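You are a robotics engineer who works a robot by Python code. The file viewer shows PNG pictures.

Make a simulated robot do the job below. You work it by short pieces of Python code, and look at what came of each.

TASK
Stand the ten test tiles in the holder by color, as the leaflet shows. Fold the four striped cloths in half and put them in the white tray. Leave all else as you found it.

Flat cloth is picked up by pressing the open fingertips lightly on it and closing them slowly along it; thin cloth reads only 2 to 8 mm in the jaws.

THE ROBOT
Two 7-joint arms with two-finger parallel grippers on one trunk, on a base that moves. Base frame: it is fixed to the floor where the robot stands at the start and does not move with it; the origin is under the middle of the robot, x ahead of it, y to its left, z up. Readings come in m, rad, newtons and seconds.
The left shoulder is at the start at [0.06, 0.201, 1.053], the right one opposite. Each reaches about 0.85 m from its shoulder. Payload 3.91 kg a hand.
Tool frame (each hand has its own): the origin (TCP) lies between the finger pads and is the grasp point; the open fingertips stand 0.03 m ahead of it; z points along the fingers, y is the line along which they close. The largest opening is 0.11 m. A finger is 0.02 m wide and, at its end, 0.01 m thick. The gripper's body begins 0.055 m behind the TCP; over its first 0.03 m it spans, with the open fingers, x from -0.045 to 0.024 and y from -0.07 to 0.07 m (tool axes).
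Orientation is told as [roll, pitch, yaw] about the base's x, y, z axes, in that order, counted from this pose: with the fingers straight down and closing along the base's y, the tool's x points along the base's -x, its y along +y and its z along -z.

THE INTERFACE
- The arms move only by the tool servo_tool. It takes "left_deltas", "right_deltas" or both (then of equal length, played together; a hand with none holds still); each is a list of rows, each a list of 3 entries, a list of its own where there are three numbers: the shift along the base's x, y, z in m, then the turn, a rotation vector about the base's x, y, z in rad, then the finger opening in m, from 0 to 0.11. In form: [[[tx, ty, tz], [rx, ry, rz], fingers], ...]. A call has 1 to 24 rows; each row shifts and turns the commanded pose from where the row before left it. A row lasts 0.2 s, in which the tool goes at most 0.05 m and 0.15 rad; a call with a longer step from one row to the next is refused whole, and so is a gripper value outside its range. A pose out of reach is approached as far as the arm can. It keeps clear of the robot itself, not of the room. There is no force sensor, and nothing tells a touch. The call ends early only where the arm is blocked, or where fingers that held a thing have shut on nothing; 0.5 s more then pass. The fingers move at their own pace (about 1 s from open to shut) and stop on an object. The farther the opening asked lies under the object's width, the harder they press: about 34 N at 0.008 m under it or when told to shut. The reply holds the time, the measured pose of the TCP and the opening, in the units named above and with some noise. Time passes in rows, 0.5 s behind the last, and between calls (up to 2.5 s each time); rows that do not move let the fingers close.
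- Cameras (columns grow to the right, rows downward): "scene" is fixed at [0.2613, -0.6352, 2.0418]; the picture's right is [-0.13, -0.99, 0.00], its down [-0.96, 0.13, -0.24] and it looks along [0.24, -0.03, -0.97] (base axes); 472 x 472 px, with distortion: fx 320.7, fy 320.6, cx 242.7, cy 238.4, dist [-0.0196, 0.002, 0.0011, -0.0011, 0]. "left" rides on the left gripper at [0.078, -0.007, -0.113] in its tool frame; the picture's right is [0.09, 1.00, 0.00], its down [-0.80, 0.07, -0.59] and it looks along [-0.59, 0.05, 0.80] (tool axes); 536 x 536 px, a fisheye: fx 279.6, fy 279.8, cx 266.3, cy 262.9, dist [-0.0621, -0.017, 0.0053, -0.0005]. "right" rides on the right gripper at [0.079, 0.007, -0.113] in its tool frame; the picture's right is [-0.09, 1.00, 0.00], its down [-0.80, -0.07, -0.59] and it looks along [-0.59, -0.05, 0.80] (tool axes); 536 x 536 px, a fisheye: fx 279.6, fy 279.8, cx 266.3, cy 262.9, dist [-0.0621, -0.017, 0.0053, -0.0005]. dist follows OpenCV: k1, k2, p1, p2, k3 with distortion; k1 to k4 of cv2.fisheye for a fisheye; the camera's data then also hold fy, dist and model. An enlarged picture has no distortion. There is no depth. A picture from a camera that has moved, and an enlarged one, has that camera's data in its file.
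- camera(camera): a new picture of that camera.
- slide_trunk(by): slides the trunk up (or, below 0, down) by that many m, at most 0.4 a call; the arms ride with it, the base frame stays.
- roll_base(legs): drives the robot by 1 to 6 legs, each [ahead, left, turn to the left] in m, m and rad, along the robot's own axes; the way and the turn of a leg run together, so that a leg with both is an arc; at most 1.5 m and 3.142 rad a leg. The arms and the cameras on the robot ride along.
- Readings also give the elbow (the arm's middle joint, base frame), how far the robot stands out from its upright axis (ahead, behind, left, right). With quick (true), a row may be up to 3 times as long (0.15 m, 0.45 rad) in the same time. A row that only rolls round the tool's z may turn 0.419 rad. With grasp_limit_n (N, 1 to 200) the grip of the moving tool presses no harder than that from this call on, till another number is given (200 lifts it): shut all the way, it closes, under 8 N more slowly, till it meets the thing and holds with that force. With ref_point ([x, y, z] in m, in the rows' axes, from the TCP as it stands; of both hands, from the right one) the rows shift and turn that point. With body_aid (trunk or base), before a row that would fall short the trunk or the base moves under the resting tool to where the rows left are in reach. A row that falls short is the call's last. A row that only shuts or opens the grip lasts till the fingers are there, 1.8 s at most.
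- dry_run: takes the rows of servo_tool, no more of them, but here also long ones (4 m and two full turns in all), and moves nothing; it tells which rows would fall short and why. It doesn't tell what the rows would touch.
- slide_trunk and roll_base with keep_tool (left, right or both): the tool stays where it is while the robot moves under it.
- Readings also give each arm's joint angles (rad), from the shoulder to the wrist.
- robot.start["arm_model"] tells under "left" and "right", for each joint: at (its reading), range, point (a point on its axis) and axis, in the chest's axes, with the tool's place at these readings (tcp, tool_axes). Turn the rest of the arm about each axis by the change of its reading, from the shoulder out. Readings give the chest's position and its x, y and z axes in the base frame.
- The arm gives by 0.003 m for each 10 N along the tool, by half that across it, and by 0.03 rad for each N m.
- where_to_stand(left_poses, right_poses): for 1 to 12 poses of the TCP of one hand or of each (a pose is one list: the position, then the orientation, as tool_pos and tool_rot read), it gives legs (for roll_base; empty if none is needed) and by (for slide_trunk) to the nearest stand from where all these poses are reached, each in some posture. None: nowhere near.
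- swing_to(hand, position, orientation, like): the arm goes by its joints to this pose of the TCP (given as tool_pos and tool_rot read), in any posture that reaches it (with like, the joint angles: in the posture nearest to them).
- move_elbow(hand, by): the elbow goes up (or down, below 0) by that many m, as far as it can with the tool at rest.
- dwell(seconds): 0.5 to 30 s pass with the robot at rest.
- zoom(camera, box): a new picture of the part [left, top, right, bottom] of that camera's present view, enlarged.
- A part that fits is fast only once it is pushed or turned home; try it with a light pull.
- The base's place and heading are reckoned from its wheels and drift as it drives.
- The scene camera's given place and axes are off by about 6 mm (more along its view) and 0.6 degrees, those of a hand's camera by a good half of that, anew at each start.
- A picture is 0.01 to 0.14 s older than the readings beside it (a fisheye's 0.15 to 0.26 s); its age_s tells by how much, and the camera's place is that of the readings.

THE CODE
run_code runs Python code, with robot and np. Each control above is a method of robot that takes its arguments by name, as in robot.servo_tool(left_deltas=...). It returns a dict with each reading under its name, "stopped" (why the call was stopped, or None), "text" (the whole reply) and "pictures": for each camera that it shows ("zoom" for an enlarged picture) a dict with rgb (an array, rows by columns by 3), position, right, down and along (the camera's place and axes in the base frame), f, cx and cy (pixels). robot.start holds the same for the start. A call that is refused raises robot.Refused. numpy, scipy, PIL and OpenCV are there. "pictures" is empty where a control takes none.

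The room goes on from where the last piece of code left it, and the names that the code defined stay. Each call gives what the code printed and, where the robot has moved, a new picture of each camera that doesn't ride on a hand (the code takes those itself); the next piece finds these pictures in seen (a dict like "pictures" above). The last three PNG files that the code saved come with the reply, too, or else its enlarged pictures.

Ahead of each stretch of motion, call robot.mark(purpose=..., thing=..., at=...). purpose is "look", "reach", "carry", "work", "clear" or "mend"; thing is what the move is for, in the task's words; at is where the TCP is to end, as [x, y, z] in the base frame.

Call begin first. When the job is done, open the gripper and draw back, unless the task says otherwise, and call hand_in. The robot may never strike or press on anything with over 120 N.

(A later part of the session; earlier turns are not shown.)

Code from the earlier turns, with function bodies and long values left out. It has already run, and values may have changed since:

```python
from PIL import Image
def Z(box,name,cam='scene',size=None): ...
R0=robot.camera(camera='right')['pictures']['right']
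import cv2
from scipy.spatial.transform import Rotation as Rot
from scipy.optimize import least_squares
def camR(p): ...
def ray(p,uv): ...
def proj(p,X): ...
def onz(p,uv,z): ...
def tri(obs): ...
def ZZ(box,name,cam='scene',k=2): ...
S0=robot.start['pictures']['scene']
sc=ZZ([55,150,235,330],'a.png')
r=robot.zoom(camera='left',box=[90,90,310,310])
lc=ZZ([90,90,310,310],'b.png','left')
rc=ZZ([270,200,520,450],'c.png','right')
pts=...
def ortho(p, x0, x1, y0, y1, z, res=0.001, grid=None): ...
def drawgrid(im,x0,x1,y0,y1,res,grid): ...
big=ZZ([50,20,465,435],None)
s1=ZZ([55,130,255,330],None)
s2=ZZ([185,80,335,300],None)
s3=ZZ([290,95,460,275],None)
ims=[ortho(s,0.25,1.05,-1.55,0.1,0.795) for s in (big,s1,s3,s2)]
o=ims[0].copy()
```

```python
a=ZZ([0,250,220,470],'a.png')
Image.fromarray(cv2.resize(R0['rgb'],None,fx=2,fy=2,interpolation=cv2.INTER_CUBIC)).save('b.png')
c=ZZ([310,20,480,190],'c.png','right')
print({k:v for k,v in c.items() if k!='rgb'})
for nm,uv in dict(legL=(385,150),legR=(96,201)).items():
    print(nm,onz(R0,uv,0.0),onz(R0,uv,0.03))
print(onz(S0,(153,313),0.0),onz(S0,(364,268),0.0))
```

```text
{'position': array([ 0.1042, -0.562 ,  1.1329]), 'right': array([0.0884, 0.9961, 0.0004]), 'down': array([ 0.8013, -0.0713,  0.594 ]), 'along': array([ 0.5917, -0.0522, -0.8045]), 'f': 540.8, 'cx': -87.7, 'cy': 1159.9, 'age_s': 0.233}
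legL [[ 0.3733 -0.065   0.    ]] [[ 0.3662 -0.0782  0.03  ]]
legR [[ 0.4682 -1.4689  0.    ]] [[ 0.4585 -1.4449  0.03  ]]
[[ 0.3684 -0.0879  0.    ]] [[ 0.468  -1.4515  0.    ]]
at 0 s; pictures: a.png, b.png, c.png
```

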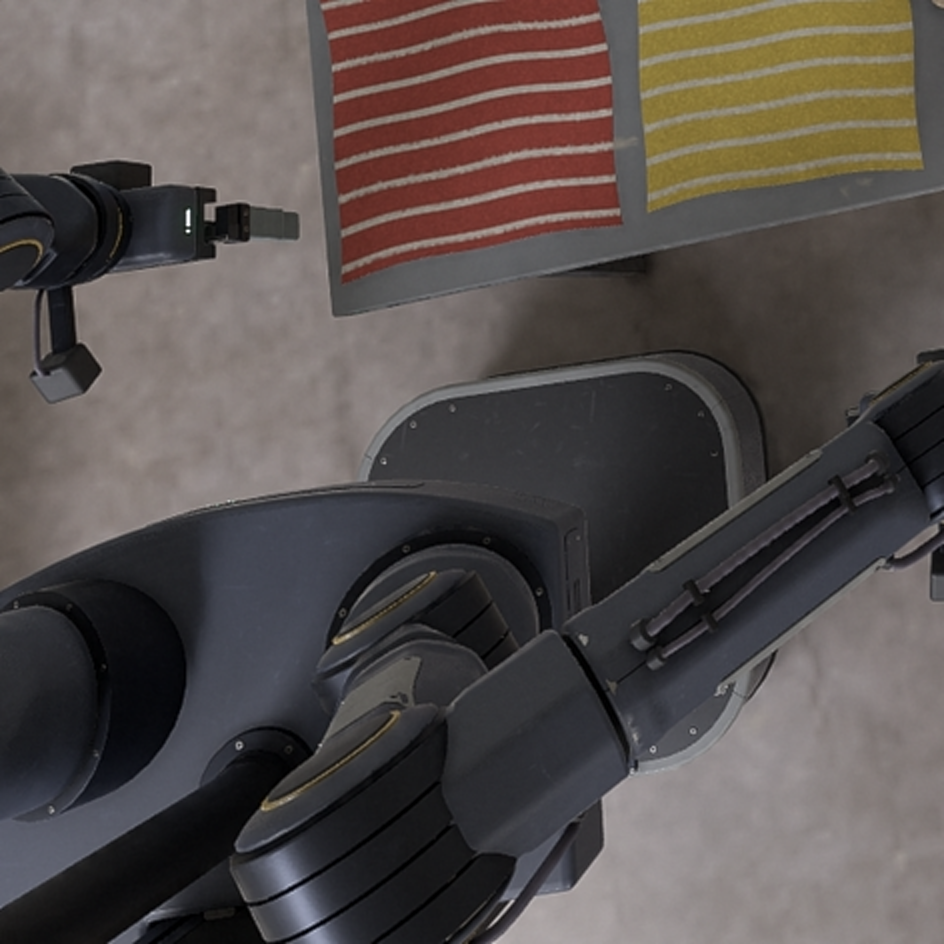

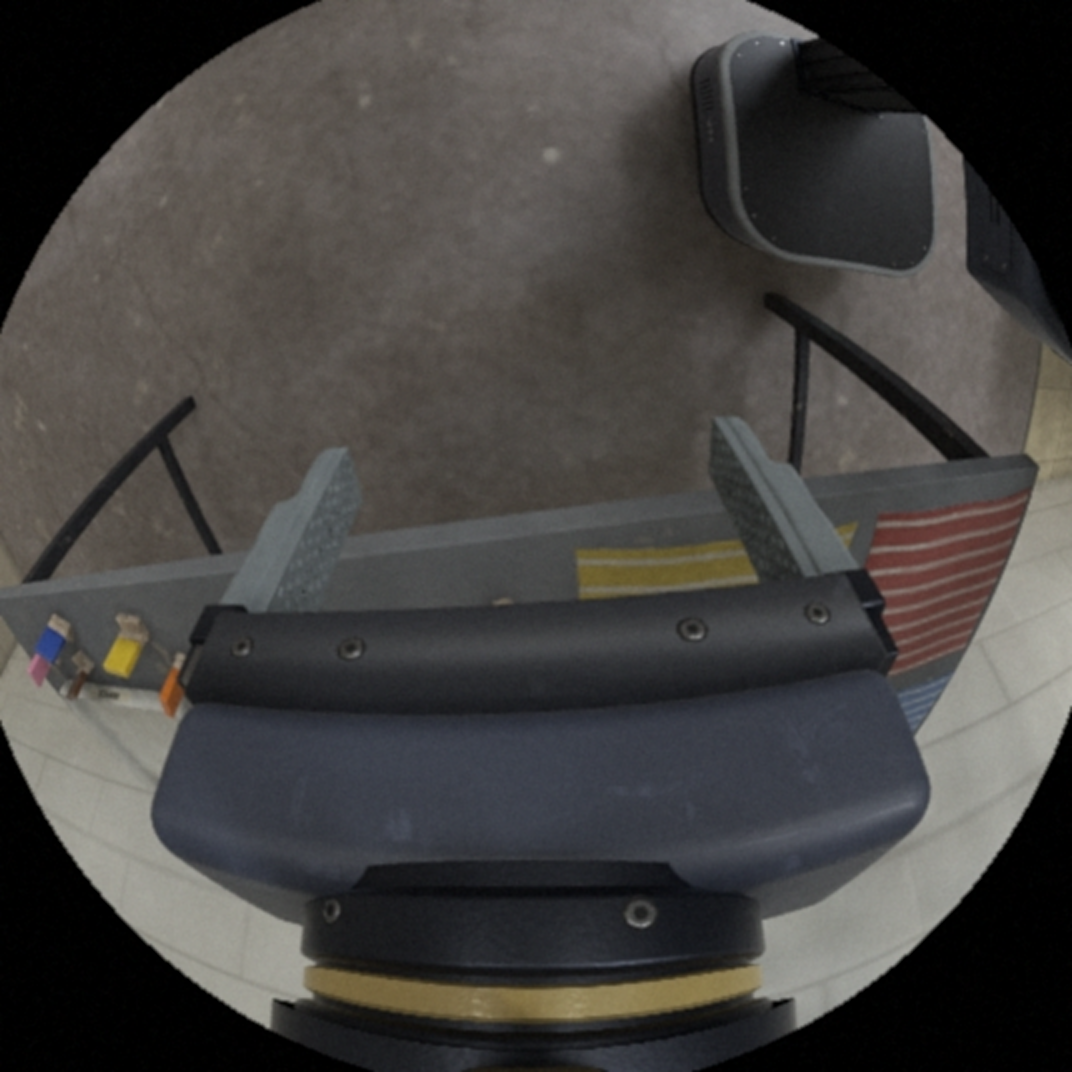

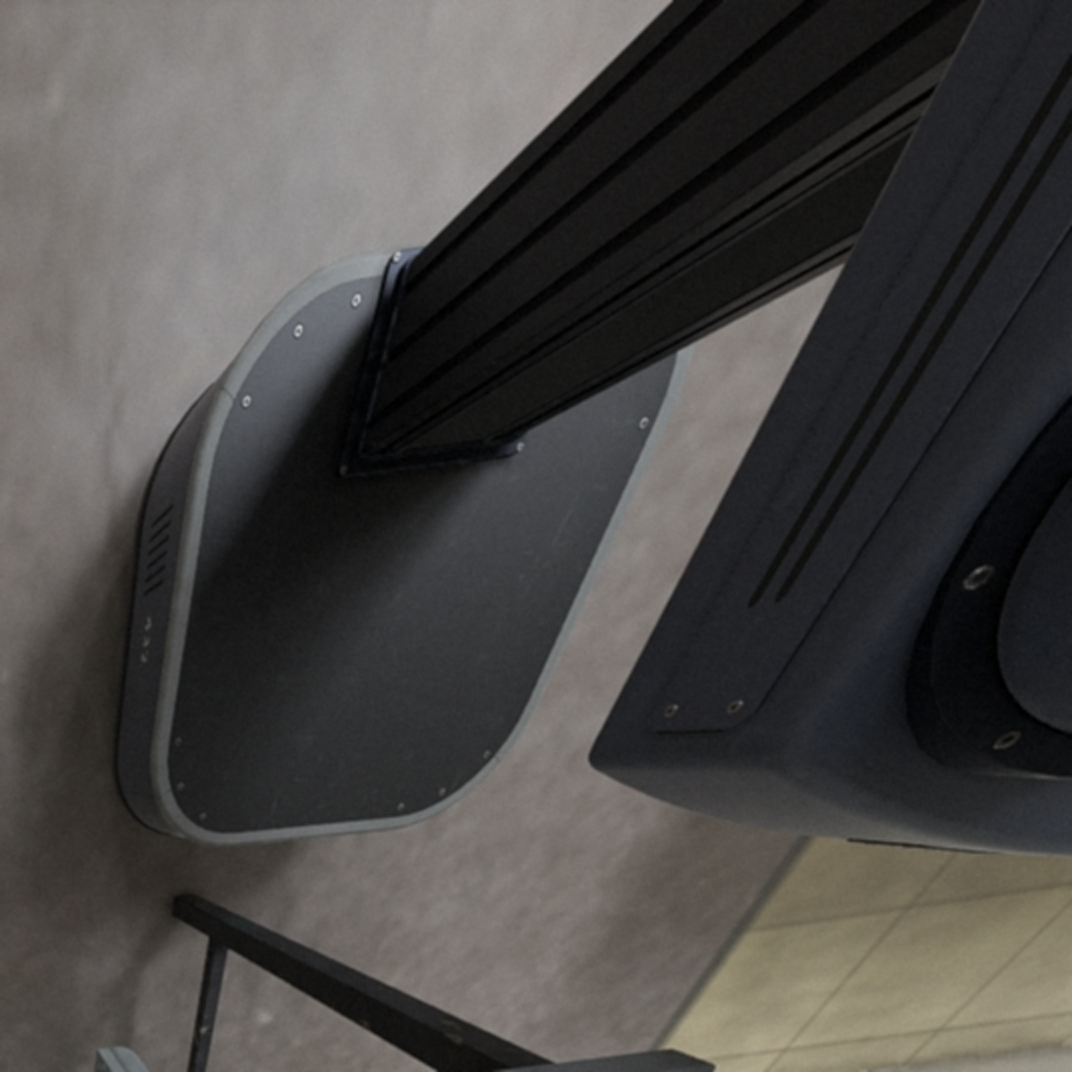

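```python
print('chest corner',tri([(c,(590,762)),(a,(587,512))]))
lw=ZZ([10,90,310,390],None,'left')
for z in (0.6,0.7,0.8,0.9):
    print(z,'scene chest front',onz(a,[(330,484),(420,481),(230,502)],z).round(3).tolist())
print('left cam chest front rays',[onz(lw,[(690,195)],z).round(3).tolist() for z in (0.6,0.7,0.8,0.9)])
print('base', tri([(c,(203,816)),(a,(669,388))]), tri([(c,(402,806)),(a,(453,408))]))
for z in (0.05,0.2): print(onz(a,[(560,362),(765,440),(680,350)],z))

AM=robot.start['arm_model']
def fk(hand,q):
    m=AM[hand];R=np.eye(3);t=np.zeros(3);pts=[]
    for i in range(7):
        ax=np.array(m['axis'][i]);ax/=np.linalg.norm(ax);pt=np.array(m['point'][i])
        Ri=Rot.from_rotvec(ax*(q[i]-m['at'][i])).as_matrix()
        pts.append(R@pt+t)
        t=R@(pt-Ri@pt)+t;R=R@Ri
    return R@np.array(m['tcp'])+t, R@np.array(m['tool_axes']).T, np.array(pts)
R_0=np.diag([-1.,1,-1])
def toolR(rpy): return Rot.from_euler('xyz',rpy).as_matrix()@R_0
def ik(hand,pos,R,q0,w=0.01):
    lo,hi=np.array(AM[hand]['range']).T
    q0=np.clip(q0,lo+.03,hi-.03)
    def f(q):
        p,Rq,_=fk(hand,q)
        return np.r_[p-pos,0.2*Rot.from_matrix(Rq@R.T).as_rotvec(),w*0.1*(q-q0)]
    r=least_squares(f,q0,bounds=(lo+.02,hi-.02))
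    return r.x,np.linalg.norm(r.fun[:6])
print(fk('right',AM['right']['at'])[:2])
```

```text
chest corner (array([ 0.1325, -0.2267,  0.8006]), [0.0021, 0.0021])
0.6 scene chest front [[0.17, 0.093, 0.6], [0.161, 0.004, 0.6], [0.166, 0.192, 0.6]]
0.7 scene chest front [[0.176, 0.043, 0.7], [0.168, -0.04, 0.7], [0.173, 0.135, 0.7]]
0.8 scene chest front [[0.183, -0.008, 0.8], [0.175, -0.085, 0.8], [0.18, 0.077, 0.8]]
0.9 scene chest front [[0.189, -0.058, 0.9], [0.182, -0.129, 0.9], [0.186, 0.02, 0.9]]
left cam chest front rays [[[0.097, 0.15, 0.6]], [[0.131, 0.115, 0.7]], [[0.165, 0.079, 0.8]], [[0.2, 0.044, 0.9]]]
base (array([ 0.2052, -0.1424,  0.1978]), [0.0021, 0.0021]) (array([0.2174, 0.1327, 0.2092]), [0.001, 0.001])
[[ 0.2545  0.0486  0.05  ]
 [ 0.112  -0.229   0.05  ]
 [ 0.248  -0.1202  0.05  ]]
[[ 0.255  -0.0029  0.2   ]
 [ 0.1232 -0.2596  0.2   ]
 [ 0.249  -0.159   0.2   ]]
(array([ 0.1804, -0.565 , -0.0308]), array([[-1.    ,  0.    ,  0.001 ],
       [ 0.    ,  1.    , -0.0017],
       [-0.001 , -0.0017, -1.    ]]))
at 0 s; pictures: 023_zoom.png
```

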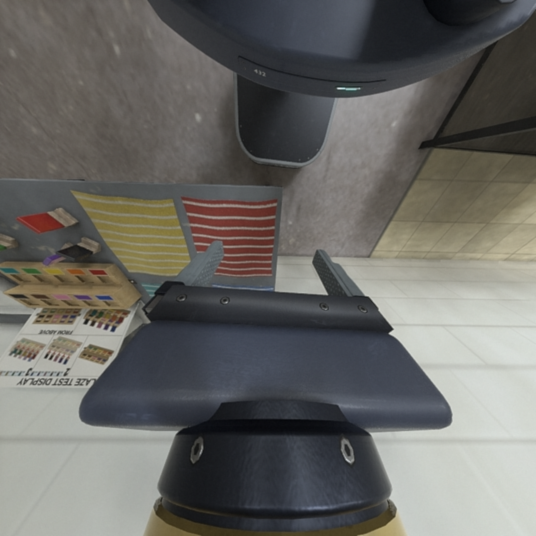

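```python
t1=ZZ([212,225,262,285][:2]+[272,285],'a.png')
t2=ZZ([372,203,432,263],'b.png')
t3=ZZ([0,175,70,245],'c.png','left')
print({k:v for k,v in t3.items() if k!='rgb'})
```

```text
{'position': array([ 0.2951, -0.054 ,  1.178 ]), 'right': array([-0.0871,  0.9961,  0.0001]), 'down': array([0.8011, 0.07  , 0.5945]), 'along': array([ 0.5921,  0.0519, -0.8042]), 'f': 1077.0, 'cx': 2036.3, 'cy': 915.7, 'age_s': 0.176}
at 0 s; pictures: a.png, b.png, c.png
```

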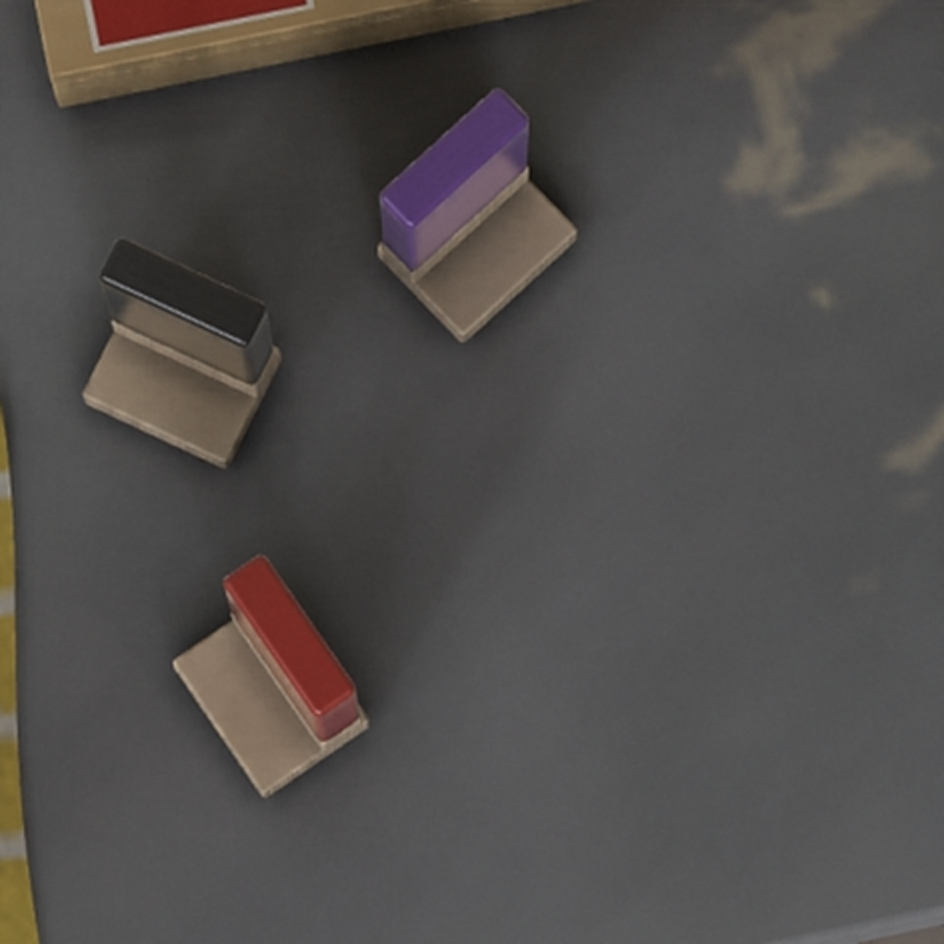

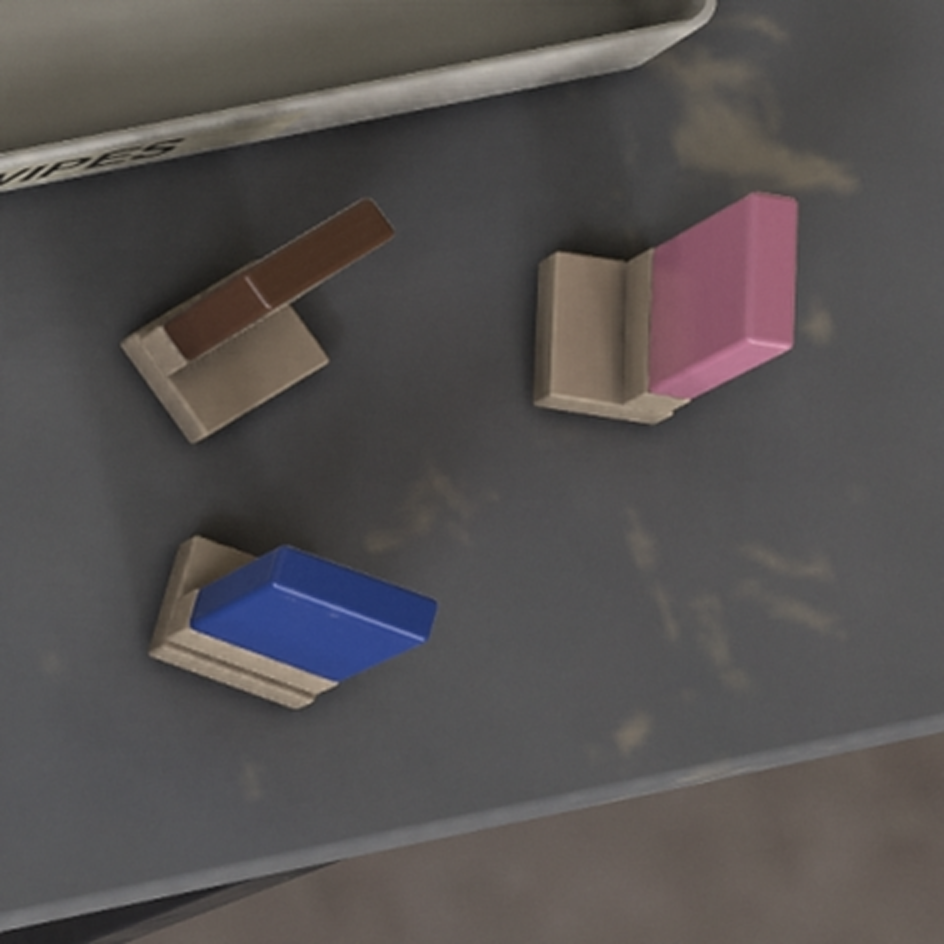

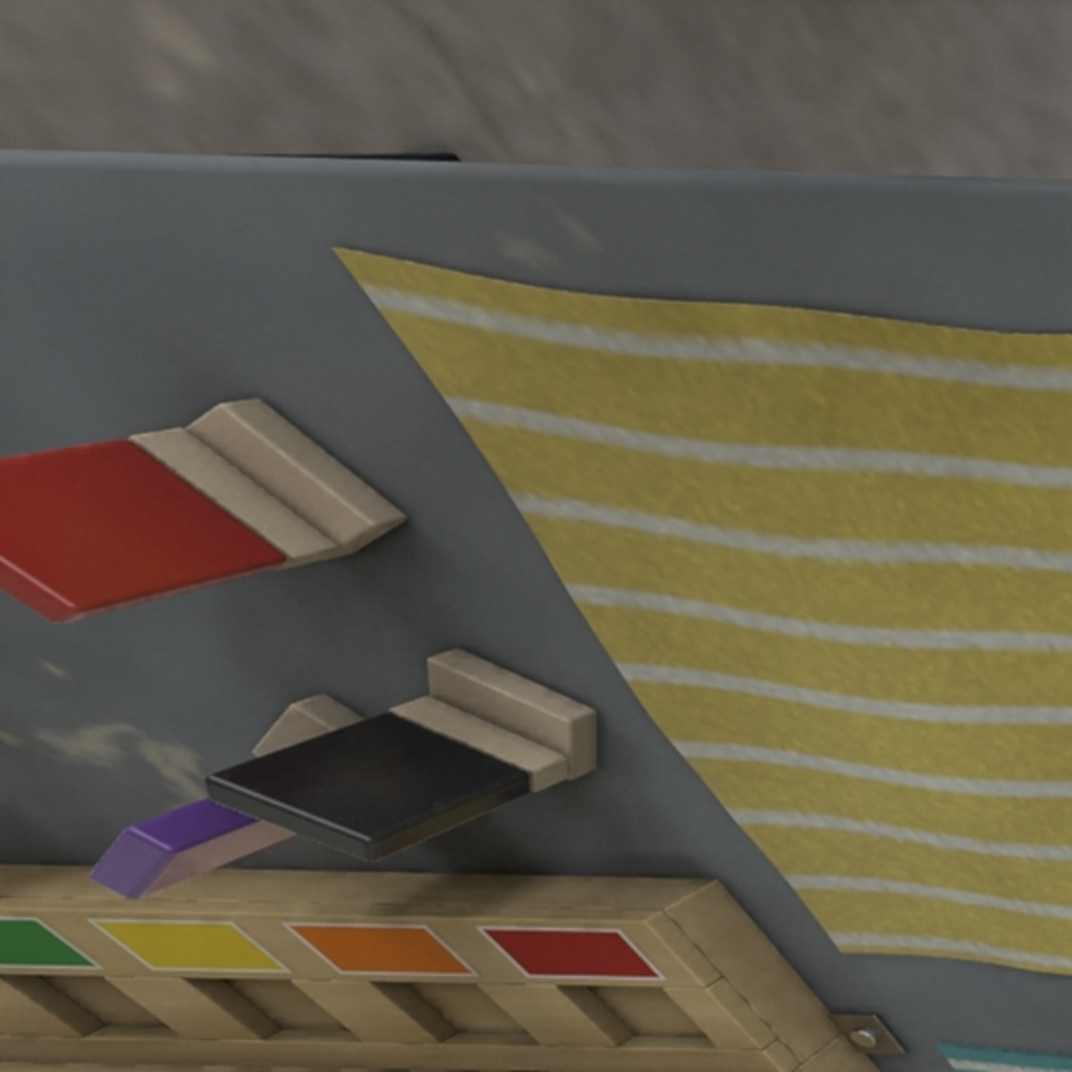

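```python
ZT=0.795
def tp(pose,l):
    x,y,psi=pose[:3];z=pose[3] if len(pose)>3 else ZT
    l=np.array(l,float).reshape(-1,3);c,s=np.cos(psi),np.sin(psi)
    return np.stack([x+c*l[:,0]-s*l[:,1],y+s*l[:,0]+c*l[:,1],z+l[:,2]],1)
def loc(code,D):
    W,T,H,F,B,hf,hg=D
    lev,fb,lr=code
    v=W/2 if lr=='l' else -W/2
    if lev=='t': return [T/2 if fb=='b' else -T/2,v,H]
    if lev=='g': return [T/2 if fb=='b' else -T/2,v,hg]
    if lev=='j': return [T/2 if fb=='b' else -T/2,v,hf]
    return [B if fb=='b' else -F,v,hf if lev=='f' else 0]
obs={'black':(t1,{'tbl':(119,237),'tbr':(269,304),'tfr':(249,347),'tfl':(98,280),'ffl':(82,393),'ffr':(226,459),'0fr':(226,467),'gfr':(251,384)}),
'purple':(t1,{'tbl':(378,194),'tbr':(499,86),'tfr':(531,120),'tfl':(412,227),'ffl':(463,333),'ffr':(578,230),'0fl':(463,341)}),
'red':(t1,{'tbl':(262,553),'tbr':(356,690),'tfr':(317,717),'tfl':(222,580),'ffl':(173,661),'ffr':(264,792)}),
'pink':(t2,{'tbl':(799,198),'tfl':(753,192),'tfr':(749,342),'tbr':(794,348),'ffl':(555,252),'ffr':(551,396),'0fr':(534,404),'0br':(654,424),'gfr':(649,391),'jfr':(625,404)}),
'blue':(t2,{'tbr':(272,586),'tfr':(287,543),'tfl':(439,600),'tbl':(425,644),'0br':(149,655),'0bl':(297,710),'ffr':(197,536),'gbr':(190,627)}),
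'brown':(t2,{'tbl':(247,277),'tfl':(270,310),'tbr':(371,197),'tfr':(397,233),'0bl':(121,345),'0fl':(193,443),'ffr':(329,360),'gfl':(188,362)})}
init={'black':(.55,-.6,-.55),'purple':(.57,-.67,.6),'red':(.46,-.61,-1.1),'pink':(.54,-1.37,-1.75),'blue':(.46,-1.25,2.6),'brown':(.55,-1.26,.45)}
names=list(obs)
def f(x):
    D=x[:7];r=[]
    for i,n in enumerate(names):
        p,o=obs[n]
        for cd,uv in o.items(): r+=list(proj(p,tp(x[7+3*i:10+3*i],loc(cd,D)))[0]-uv)
    return np.array(r)
x0=np.r_[[.04,.012,.07,.03,.008,.008,.02],np.ravel([init[n] for n in names])]
r=least_squares(f,x0,loss='soft_l1');print(r.x[:7],np.abs(r.fun).max(),r.fun.std())
DIM=r.x[:7].copy();TP={n:r.x[7+3*i:10+3*i].copy() for i,n in enumerate(names)}
for n in names: print(n,TP[n],np.degrees(TP[n][2]))
t4=ZZ([268,222,328,282],'a.png'); t5=ZZ([308,215,368,275],'b.png')
h1=ZZ([200,160,320,280],'c.png')
```

```text
[0.0394 0.0113 0.0694 0.0235 0.0076 0.0096 0.0232] 5.312644956746681 1.5048858339057258
black [ 0.5432 -0.6003 -0.5757] -32.98486269420102
purple [ 0.5674 -0.6697  0.6169] 35.34412189035144
red [ 0.457  -0.6153 -1.1015] -63.10932356004417
pink [ 0.534  -1.3692 -1.8752] -107.44114764640545
blue [ 0.4671 -1.2456  2.6272] 150.52812100916373
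brown [ 0.5532 -1.2586  0.3961] 22.69511345197716
at 0 s; pictures: a.png, b.png, c.png
```

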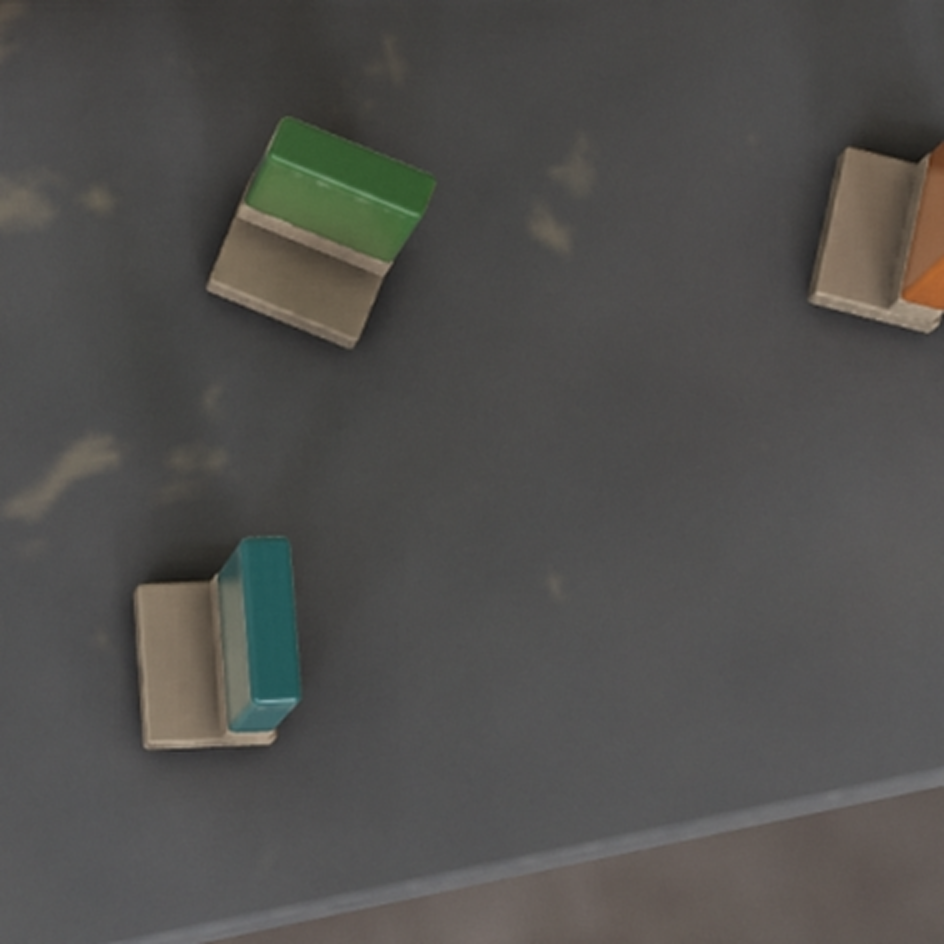

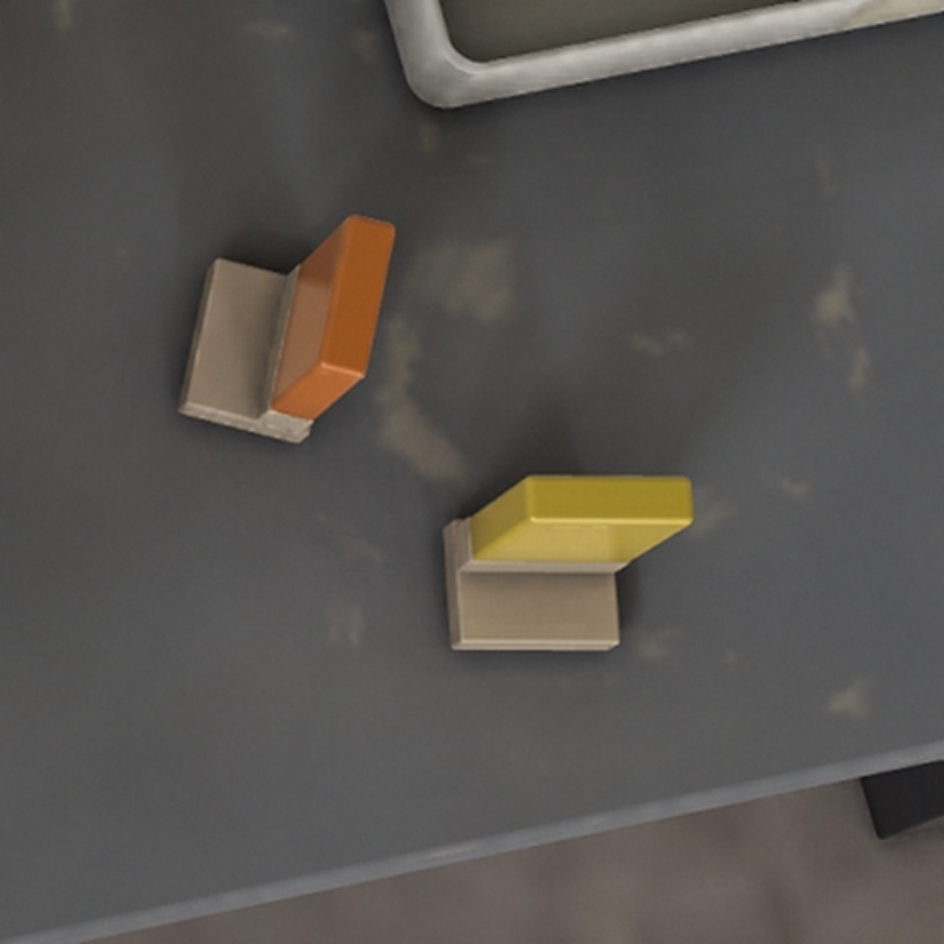

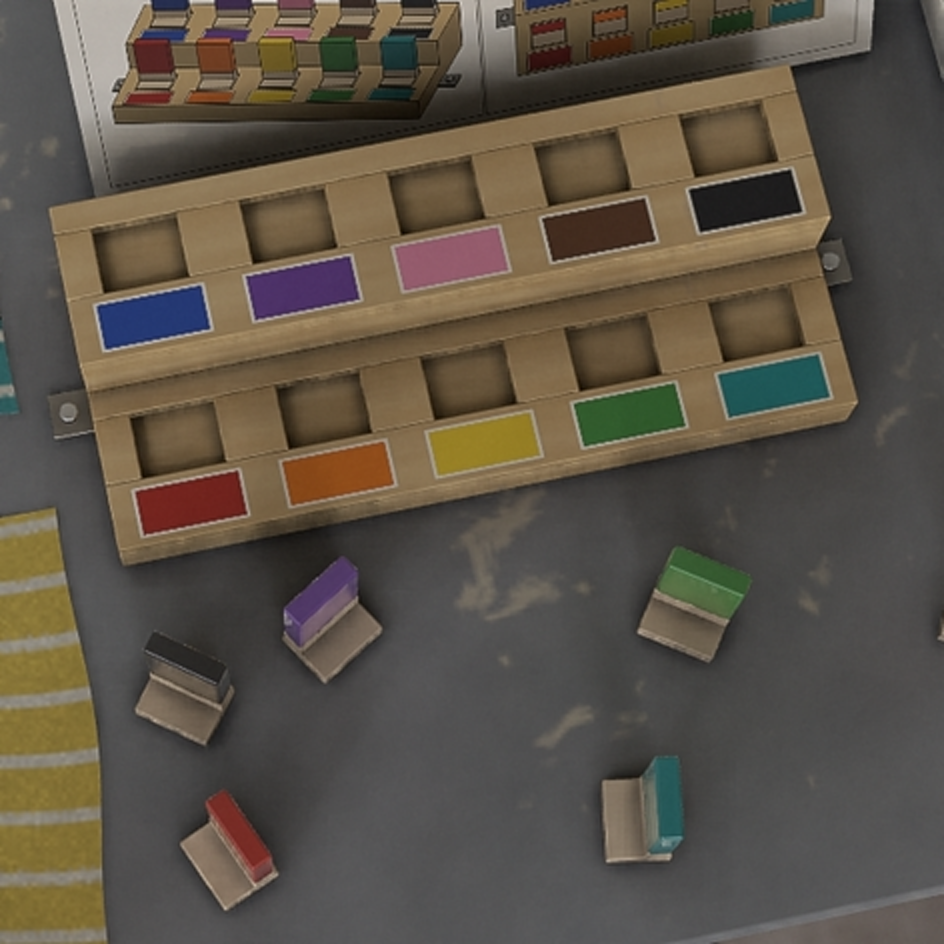

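```python
obs.update({'green':(t4,{'tbl':(285,115),'tbr':(438,176),'tfr':(421,216),'tfl':(268,156),'ffl':(210,279),'ffr':(356,337),'0fr':(352,349),'0fl':(206,290)}),
'teal':(t4,{'tbl':(290,536),'tfl':(243,536),'tfr':(253,702),'tbr':(301,701),'ffl':(138,585),'ffr':(147,744),'0fr':(143,750)}),
'orange':(t5,{'tbl':(396,223),'tfl':(351,213),'tfr':(321,365),'tbr':(365,376),'ffl':(216,258),'ffr':(186,403),'0fr':(178,411),'0br':(298,443)}),
'yellow':(t5,{'tbl':(528,476),'tbr':(690,477),'tfr':(693,521),'tfl':(531,521),'ffl':(463,642),'ffr':(619,642),'0fl':(451,650),'0bl':(443,528)})})
init.update(green=(.55,-.86,-.5),teal=(.45,-.82,-1.7),orange=(.53,-1.01,-1.9),yellow=(.47,-1.06,-.1))
names=list(obs)
x0=np.r_[DIM,np.ravel([init[n] for n in names])]
r=least_squares(f,x0,loss='soft_l1');print(r.x[:7],np.abs(r.fun).max(),r.fun.std())
DIM=r.x[:7].copy();TP={n:r.x[7+3*i:10+3*i].copy() for i,n in enumerate(names)}
for n in names: print(n,TP[n],np.degrees(TP[n][2]).round(1))
l2=ZZ([0,240,90,330],'a.png','left')
print({k:v for k,v in l2.items() if k!='rgb'})
l3=ZZ([5,300,75,410][:2]+[115,410],'b.png','left')
sl=ZZ([185,85,325,225],'c.png')
```

```text
[0.0395 0.0112 0.0696 0.0238 0.0075 0.0097 0.0232] 4.473554472406704 1.377937067534921
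black [ 0.5433 -0.6004 -0.5765] -33.0
purple [ 0.5674 -0.6697  0.6165] 35.3
red [ 0.457  -0.6154 -1.1007] -63.1
pink [ 0.5339 -1.3691 -1.8721] -107.3
blue [ 0.467  -1.2456  2.6284] 150.6
brown [ 0.5532 -1.2585  0.3969] 22.7
green [ 0.5517 -0.8577 -0.5387] -30.9
teal [ 0.4445 -0.8197 -1.6739] -95.9
orange [ 0.527  -1.0094 -1.9686] -112.8
yellow [ 0.4687 -1.0595 -0.1392] -8.0
{'position': array([ 0.2951, -0.054 ,  1.178 ]), 'right': array([-0.0871,  0.9961,  0.0001]), 'down': array([0.8011, 0.07  , 0.5945]), 'along': array([ 0.5921,  0.0519, -0.8042]), 'f': 1034.4, 'cx': 1860.1, 'cy': 377.7, 'age_s': 0.176}
at 0 s; pictures: a.png, b.png, c.png
```

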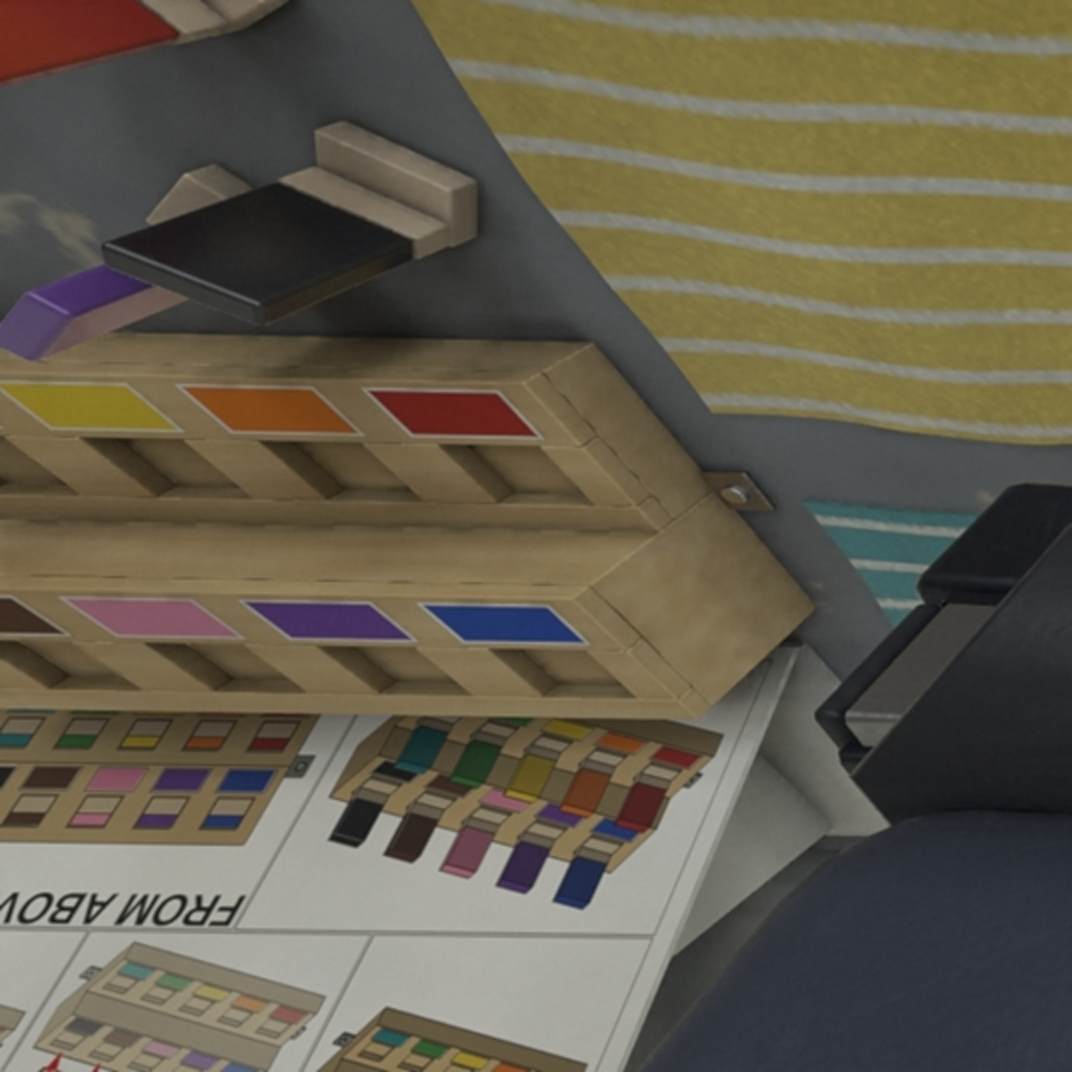

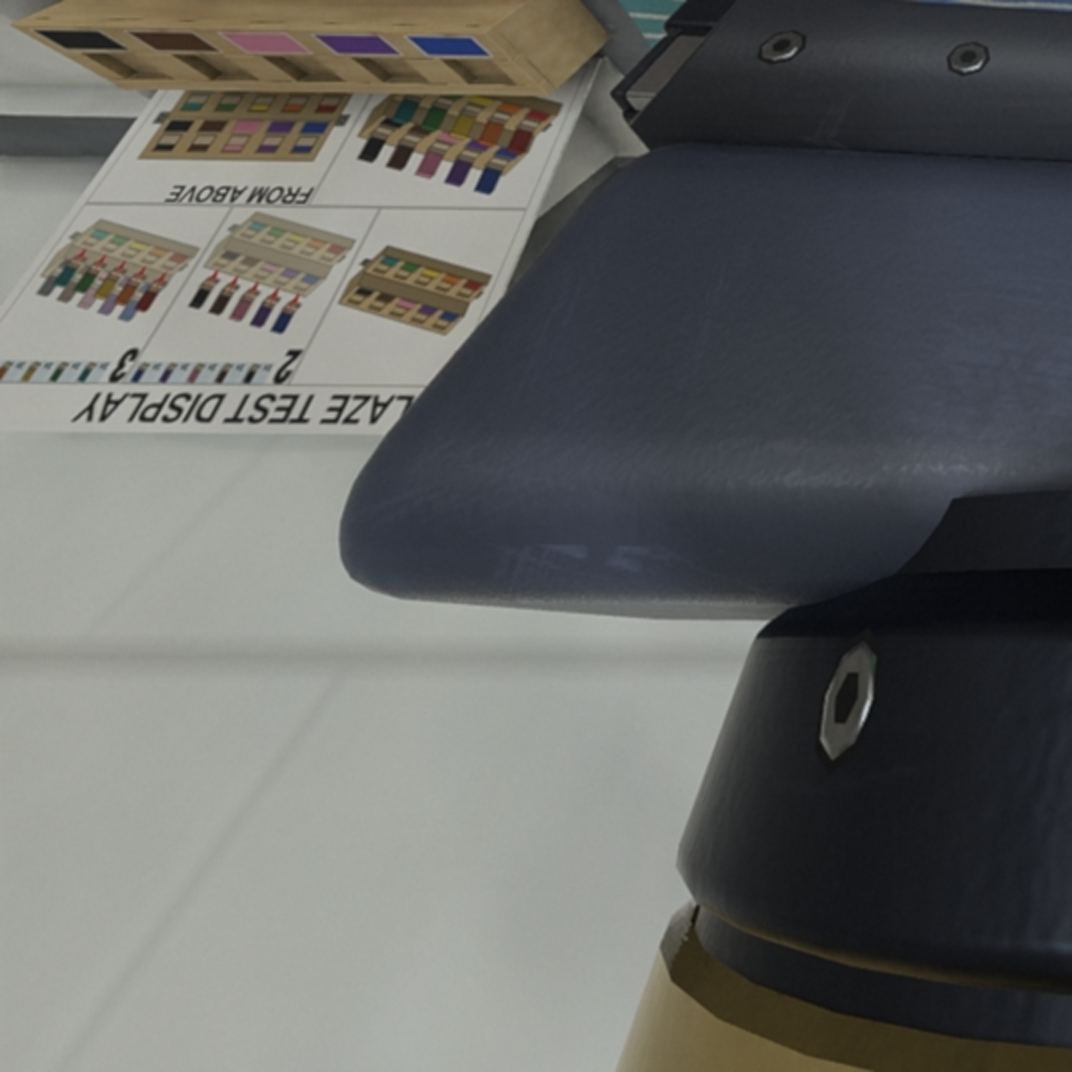

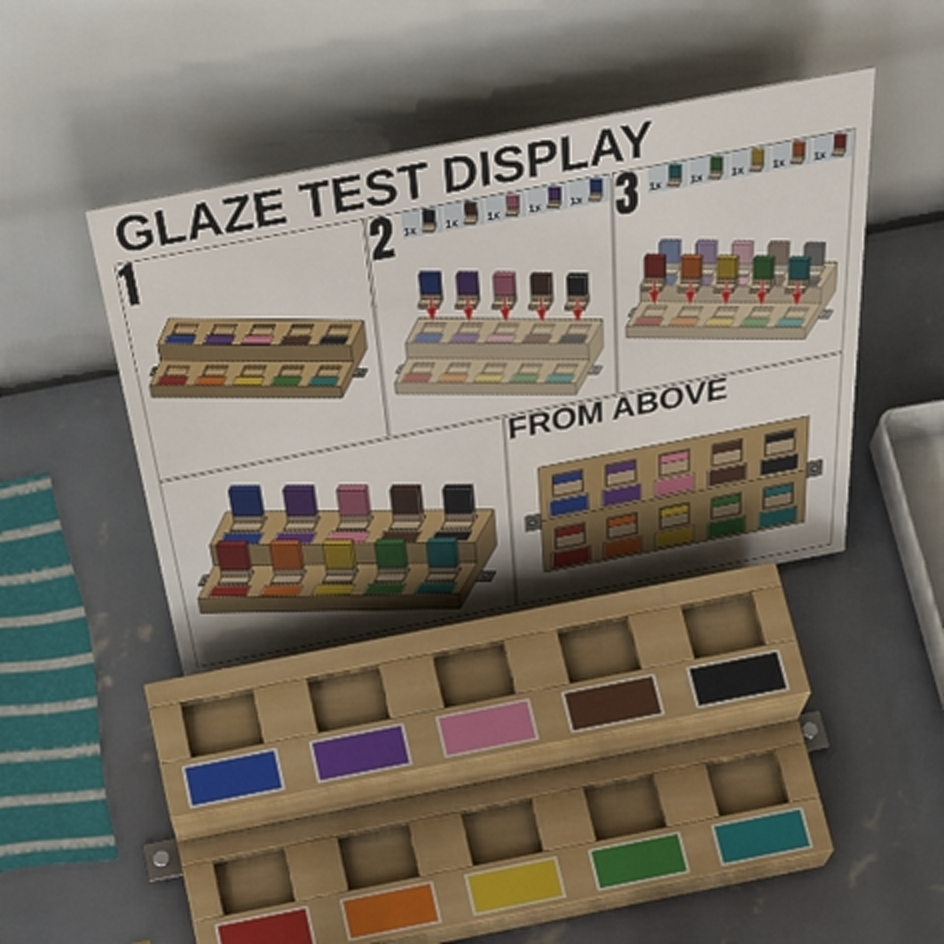

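```python
pp={'holder front-left bottom':[(h1,(124,566)),(l2,(592,342))],
'red label near-left':[(h1,(139,538)),(l2,(499,390))],
'red label far-left':[(h1,(132,488)),(l2,(544,438))],
'red label near-right':[(h1,(249,516)),(l2,(366,388))],
'yellow label near-left':[(h1,(434,479)),(l2,(133,383))],
'blue label near-left':[(h1,(102,352)),(l2,(547,604))],
'blue label far-left':[(h1,(94,303)),(l2,(590,646))],
'pink near-right':[(h1,(511,271)),(l2,(59,597))],
'top back-left':[(h1,(49,208)),(l2,(697,719))],
'leaf mid line':[(sl,(160,481)),(l2,(654,937))],
'leaf Y':[(sl,(650,122)),(l3,(73,420))],
'leaf 3':[(sl,(627,192)),(l3,(124,366))],
'yel far right':[(sc,(799,392)),(l2,(711,411))],
'teal near right':[(sc,(772,331)),(l2,(803,501))],
'black top fl':[(t1,(98,280)),(l2,(258,306))],
}
for k,o in pp.items(): print(k,tri(o))
```

```text
holder front-left bottom (array([ 0.6011, -0.576 ,  0.8108]), [0.0063, 0.0063])
red label near-left (array([ 0.6056, -0.5867,  0.8409]), [0.0066, 0.0066])
red label far-left (array([ 0.632 , -0.5864,  0.8402]), [0.0067, 0.0067])
red label near-right (array([ 0.61  , -0.6419,  0.8399]), [0.0065, 0.0065])
yellow label near-left (array([ 0.6163, -0.7358,  0.8396]), [0.0069, 0.0069])
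blue label near-left (array([ 0.69  , -0.582 ,  0.8813]), [0.0067, 0.0067])
blue label far-left (array([ 0.7165, -0.5808,  0.8816]), [0.006, 0.006])
pink near-right (array([ 0.704 , -0.7858,  0.8815]), [0.0074, 0.0074])
top back-left (array([ 0.7692, -0.5647,  0.8814]), [0.0063, 0.0063])
leaf mid line (array([ 0.8672, -0.5905,  0.9373]), [0.0061, 0.0061])
leaf Y (array([ 0.9614, -0.872 ,  1.0721]), [0.0077, 0.0077])
leaf 3 (array([ 0.9432, -0.8601,  1.0414]), [0.0075, 0.0075])
yel far right (array([ 0.6361, -0.5458,  0.8113]), [0.0063, 0.0063])
teal near right (array([ 0.6881, -0.5305,  0.8132]), [0.0055, 0.0055])
black top fl (array([ 0.5389, -0.5831,  0.8794]), [0.0059, 0.0059])
at 0 s; pictures: none, as the robot has not moved
```

```python
back={'blue':[(93,229),(176,215),(188,277),(104,292)],'purple':[(240,201),(323,186),(336,248),(253,263)],'pink':[(387,172),(470,157),(485,219),(401,234)],'brown':[(534,143),(617,128),(633,190),(549,205)],'black':[(679,114),(762,99),(779,160),(696,176)]}
front={'red':[(131,414),(214,398),(226,462),(142,477)],'orange':[(275,385),(358,370),(371,433),(288,448)],'yellow':[(420,356),(503,341),(517,404),(434,419)],'green':[(563,327),(646,312),(661,375),(579,390)],'teal':[(707,298),(789,283),(806,346),(723,361)]}
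PK={}
for d,h in((back,.070),(front,.029)):
    for n,c4 in d.items():
        P=onz(h1,c4,ZT+h);PK[n]=P.mean(0)
        print(n,P.mean(0),'w',np.linalg.norm(P[0]-P[1]).round(4),np.linalg.norm(P[3]-P[2]).round(4),'d',np.linalg.norm(P[0]-P[3]).round(4))
dv=PK['blue']-PK['black'];print(np.degrees(np.arctan2(-dv[0],dv[1])),np.linalg.norm(dv)/4)
HY=np.arctan2(-dv[0],dv[1])
def tochest(stand,pos,R):
    bx,by,th,cz=stand;Rb=Rot.from_euler('z',th).as_matrix()
    return Rb.T@(np.array(pos)-[bx,by,cz]),Rb.T@R
def reachtest(hand,stand,pos,yaw,q0=None):
    p,R=tochest(stand,pos,toolR([0,0,yaw]))
    q0=np.array(AM[hand]['at']) if q0 is None else q0
    # first with neutral yaw then turn
    best=None
    for q7 in (q0[6],0,2,-2):
        qq=q0.copy();qq[6]=q7
        q,e=ik(hand,p,R,qq)
        if best is None or e<best[1]-1e-4: best=(q,e)
        if e<5e-4:break
    return best
for stand in [(0.15,-0.72,0.07,1.08),(0.15,-0.72,0.2,1.08),(0.16,-0.75,0.07,1.08)]:
    print(stand)
    for n in TP:
        q,e=reachtest('right',stand,[*TP[n][:2],ZT+.07],TP[n][2])
        q2,e2=reachtest('right',stand,PK[n]+[.008,0,.06],HY)
        print('  ',n,q.round(2),round(e,4),'|',q2.round(2),round(e2,4))
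```

```text
blue [ 0.7521 -0.6031  0.865 ] w 0.0422 0.0425 d 0.0342
purple [ 0.7575 -0.6783  0.865 ] w 0.0425 0.0423 d 0.034
pink [ 0.7631 -0.754   0.865 ] w 0.0428 0.043 d 0.0342
brown [ 0.7687 -0.8301  0.865 ] w 0.043 0.0432 d 0.0344
black [ 0.7746 -0.9058  0.865 ] w 0.0433 0.0431 d 0.0347
red [ 0.667  -0.6095  0.824 ] w 0.043 0.0432 d 0.0341
orange [ 0.6724 -0.6844  0.824 ] w 0.0432 0.0429 d 0.0344
yellow [ 0.6779 -0.7602  0.824 ] w 0.0434 0.0432 d 0.0346
green [ 0.6836 -0.8355  0.824 ] w 0.0437 0.0429 d 0.0349
teal [ 0.6893 -0.9114  0.824 ] w 0.0434 0.0436 d 0.035
4.250344350920942 0.07588329658353023
(0.15, -0.72, 0.07, 1.08)
   black [-0.97  1.11 -0.42  1.62  0.18  0.71  1.22] 0.0 | [-0.03  0.97 -0.11  1.05 -0.29  1.13  0.09] 0.0
   purple [-0.63  0.97 -0.15  1.72 -0.29  0.66  0.23] 0.0 | [-0.39  1.21 -0.11  0.84 -0.23  1.23  0.44] 0.0
   red [-1.24  1.07 -0.56  1.89  0.49  0.6   1.6 ] 0.0 | [-0.58  1.19 -0.15  1.15 -0.19  0.99  0.63] 0.0
   pink [ 0.79  0.79 -0.43  1.12  0.16  0.97  0.82] 0.0 | [-0.28  1.1  -0.12  0.98 -0.26  1.16  0.34] 0.0
   blue [ 1.42  0.53  0.58  1.78 -0.75  0.76 -2.98] 0.0 | [-0.48  1.37 -0.1   0.57 -0.22  1.36  0.52] 0.0
   brown [ 0.84  0.62 -0.01  1.5  -0.32  0.79 -0.98] 0.0 | [-0.16  1.02 -0.11  1.05 -0.28  1.13  0.22] 0.0
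   green [-0.59  0.78 -0.62  2.06  0.18  0.45  0.56] 0.0 | [-0.22  0.88 -0.18  1.5  -0.28  0.82  0.29] 0.0
   teal [-1.01  0.85 -0.81  2.38  0.84  0.34  1.28] 0.0 | [-0.06  0.82 -0.17  1.51 -0.31  0.82  0.15] 0.0
   orange [-0.4   0.73 -0.97  2.12  0.59  0.48  1.14] 0.0 | [-0.49  1.07 -0.18  1.33 -0.21  0.9   0.53] 0.0
   yellow [ 0.2   0.41 -0.45  2.24 -0.34  0.35 -0.08] 0.0 | [-0.36  0.96 -0.19  1.44 -0.25  0.85  0.42] 0.0
(0.15, -0.72, 0.2, 1.08)
   black [-0.92  1.05 -0.49  1.72  0.23  0.65  1.19] 0.0 | [ 0.09  0.85 -0.12  1.2  -0.29  1.06  0.09] 0.0
   purple [-0.57  0.89 -0.22  1.83 -0.27  0.59  0.23] 0.0 | [-0.29  1.08 -0.14  1.02 -0.24  1.14  0.46] 0.0
   red [-1.2   1.04 -0.62  1.98  0.55  0.56  1.58] 0.0 | [-0.5   1.09 -0.2   1.29 -0.18  0.92  0.64] 0.0
   pink [ 0.97  0.75 -0.43  1.15  0.21  0.96  0.73] 0.0 | [-0.18  0.97 -0.14  1.14 -0.26  1.08  0.35] 0.0
   blue [ 1.8   0.56  0.83  1.79 -0.83  0.79 -2.98] 0.0 | [-0.39  1.22 -0.13  0.82 -0.22  1.24  0.55] 0.0
   brown [ 1.03  0.56 -0.01  1.54 -0.25  0.76 -1.08] 0.0 | [-0.05  0.9  -0.13  1.2  -0.28  1.06  0.23] 0.0
   green [-0.52  0.71 -0.7   2.16  0.23  0.39  0.48] 0.0 | [-0.12  0.78 -0.22  1.62 -0.28  0.76  0.29] 0.0
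   teal [-0.92  0.79 -0.85  2.47  0.93  0.28  1.18] 0.0 | [ 0.06  0.72 -0.19  1.61 -0.31  0.77  0.14] 0.0
   orange [-0.28  0.65 -1.02  2.19  0.62  0.44  1.04] 0.0 | [-0.4   0.97 -0.23  1.46 -0.2   0.84  0.54] 0.0
   yellow [ 0.4   0.33 -0.44  2.29 -0.33  0.32 -0.16] 0.0 | [-0.27  0.87 -0.23  1.56 -0.24  0.78  0.42] 0.0
(0.16, -0.75, 0.07, 1.08)
   black [-1.    1.15 -0.4   1.55  0.17  0.74  1.29] 0.0 | [-0.09  0.96 -0.11  1.11 -0.29  1.1   0.16] 0.0
   purple [-0.69  1.   -0.14  1.68 -0.27  0.68  0.28] 0.0 | [-0.44  1.24 -0.11  0.81 -0.23  1.24  0.48] 0.0
   red [-1.28  1.11 -0.53  1.82  0.47  0.63  1.7 ] 0.0 | [-0.63  1.23 -0.15  1.09 -0.18  1.02  0.67] 0.0
   pink [ 0.72  0.72 -0.48  1.29  0.17  0.88  0.81] 0.0 | [-0.34  1.12 -0.12  0.98 -0.25  1.16  0.39] 0.0
   blue [ 1.32  0.46  0.46  1.89 -0.69  0.66 -2.97] 0.0 | [-0.53  1.43 -0.1   0.49 -0.21  1.4   0.55] 0.0
   brown [ 0.81  0.57 -0.02  1.62 -0.35  0.72 -0.91] 0.0 | [-0.22  1.02 -0.12  1.08 -0.27  1.11  0.28] 0.0
   green [-0.68  0.81 -0.62  2.08  0.22  0.44  0.61] 0.0 | [-0.29  0.9  -0.19  1.52 -0.27  0.81  0.35] 0.0
   teal [-1.11  0.88 -0.77  2.37  0.85  0.36  1.41] 0.0 | [-0.13  0.83 -0.18  1.55 -0.3   0.8   0.22] 0.0
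   orange [-0.5   0.75 -0.98  2.18  0.65  0.45  1.16] 0.0 | [-0.54  1.1  -0.17  1.3  -0.2   0.92  0.58] 0.0
   yellow [-0.01  0.44 -0.6   2.31 -0.21  0.29 -0.11] 0.0 | [-0.43  0.99 -0.19  1.44 -0.23  0.85  0.47] 0.0
at 0 s; pictures: none, as the robot has not moved
```

```python
TP['blue'][2]-=2*np.pi
for stand in [(0.16,-1.05,0.074,1.053),(0.17,-1.05,0.074,1.053)]:
    print(stand)
    for n in TP:
        q,e=reachtest('left',stand,[*TP[n][:2],ZT+.07],TP[n][2])
        q2,e2=reachtest('left',stand,PK[n]+[.008,0,.09],HY)
        print('  ',n,q.round(2),round(e,4),'|',q2.round(2),round(e2,4))
poses=[[[*TP[n][:2],ZT+.07],[0,0,float((TP[n][2]+np.pi)%(2*np.pi)-np.pi)]] for n in ('pink','blue','black','yellow','teal','red')]+[[list(PK[n]+[.008,0,.09]),[0,0,HY]] for n in('blue','black')]
poses=[[float(v) for v in p[0]]+[float(v) for v in p[1]] for p in poses]
try:
    print(robot.where_to_stand(left_poses=poses)['text'])
except Exception as e: print(e)
```

```text
(0.16, -1.05, 0.074, 1.053)
   black [ 0.4   0.53 -0.15  1.75 -0.35  0.72 -0.92] 0.0 | [-0.3   1.06 -0.17  0.85 -0.2   1.32  0.27] 0.0
   purple [ 0.04  0.59 -0.4   1.8  -0.18  0.67  0.32] 0.0 | [ 0.06  0.94 -0.19  0.83 -0.2   1.33 -0.13] 0.0
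   red [ 0.49  0.36 -0.15  2.04 -0.43  0.58 -1.46] 0.0 | [ 0.19  0.74 -0.23  1.23 -0.2   1.06 -0.27] 0.0
   pink [-1.02  1.57  0.15  0.6  -0.34  1.3  -0.76] 0.0 | [-0.07  0.94 -0.19  0.91 -0.21  1.29  0.01] 0.0
   blue [-1.64  1.47 -1.    1.48  1.02  1.14  2.98] 0.0 | [ 0.2   0.98 -0.18  0.66 -0.19  1.41 -0.27] 0.0
   brown [-1.02  1.27 -0.17  1.17 -0.05  0.99  1.29] 0.0 | [-0.19  0.98 -0.18  0.92 -0.21  1.29  0.15] 0.0
   green [-0.22  0.63 -0.12  2.01 -0.5   0.61 -0.07] 0.0 | [-0.23  0.8  -0.21  1.42 -0.24  0.97  0.22] 0.0
   teal [-0.03  0.41 -0.03  2.38 -0.79  0.49 -1.02] 0.0 | [-0.36  0.87 -0.19  1.38 -0.23  1.    0.37] 0.0
   orange [-0.34  0.81  0.25  1.96 -0.76  0.74 -0.86] 0.0 | [ 0.05  0.73 -0.23  1.35 -0.22  1.01 -0.1 ] 0.0
   yellow [-0.86  0.82 -0.14  2.04 -0.29  0.56  0.8 ] 0.0 | [-0.1   0.75 -0.23  1.42 -0.24  0.98  0.07] 0.0
(0.17, -1.05, 0.074, 1.053)
   black [ 0.4   0.51 -0.16  1.78 -0.35  0.71 -0.93] 0.0 | [-0.31  1.02 -0.17  0.92 -0.2   1.28  0.28] 0.0
   purple [ 0.04  0.57 -0.41  1.84 -0.19  0.65  0.31] 0.0 | [ 0.06  0.9  -0.2   0.9  -0.2   1.3  -0.13] 0.0
   red [ 0.49  0.34 -0.17  2.07 -0.43  0.56 -1.48] 0.0 | [ 0.19  0.72 -0.24  1.28 -0.2   1.04 -0.27] 0.0
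   pink [-1.02  1.55  0.17  0.65 -0.36  1.28 -0.73] 0.0 | [-0.07  0.91 -0.2   0.97 -0.21  1.26  0.02] 0.0
   blue [-1.67  1.47 -1.01  1.5   1.03  1.14  2.98] 0.0 | [ 0.19  0.94 -0.19  0.74 -0.19  1.37 -0.27] 0.0
   brown [-1.03  1.26 -0.17  1.2  -0.04  0.97  1.31] 0.0 | [-0.2   0.95 -0.19  0.98 -0.21  1.26  0.15] 0.0
   green [-0.23  0.61 -0.13  2.05 -0.51  0.59 -0.05] 0.0 | [-0.24  0.77 -0.22  1.47 -0.25  0.95  0.23] 0.0
   teal [-0.04  0.39 -0.05  2.41 -0.81  0.47 -1.  ] 0.0 | [-0.37  0.85 -0.2   1.42 -0.24  0.97  0.37] 0.0
   orange [-0.35  0.79  0.25  1.99 -0.76  0.72 -0.83] 0.0 | [ 0.04  0.7  -0.24  1.4  -0.23  0.98 -0.1 ] 0.0
   yellow [-0.88  0.81 -0.14  2.06 -0.28  0.54  0.82] 0.0 | [-0.1   0.72 -0.23  1.46 -0.24  0.96  0.07] 0.0
legs: [[0.3, -1.05, 0.0], [0.0, 0.0, -0.524]]
by: -0.2
at 0 s; pictures: scene
```

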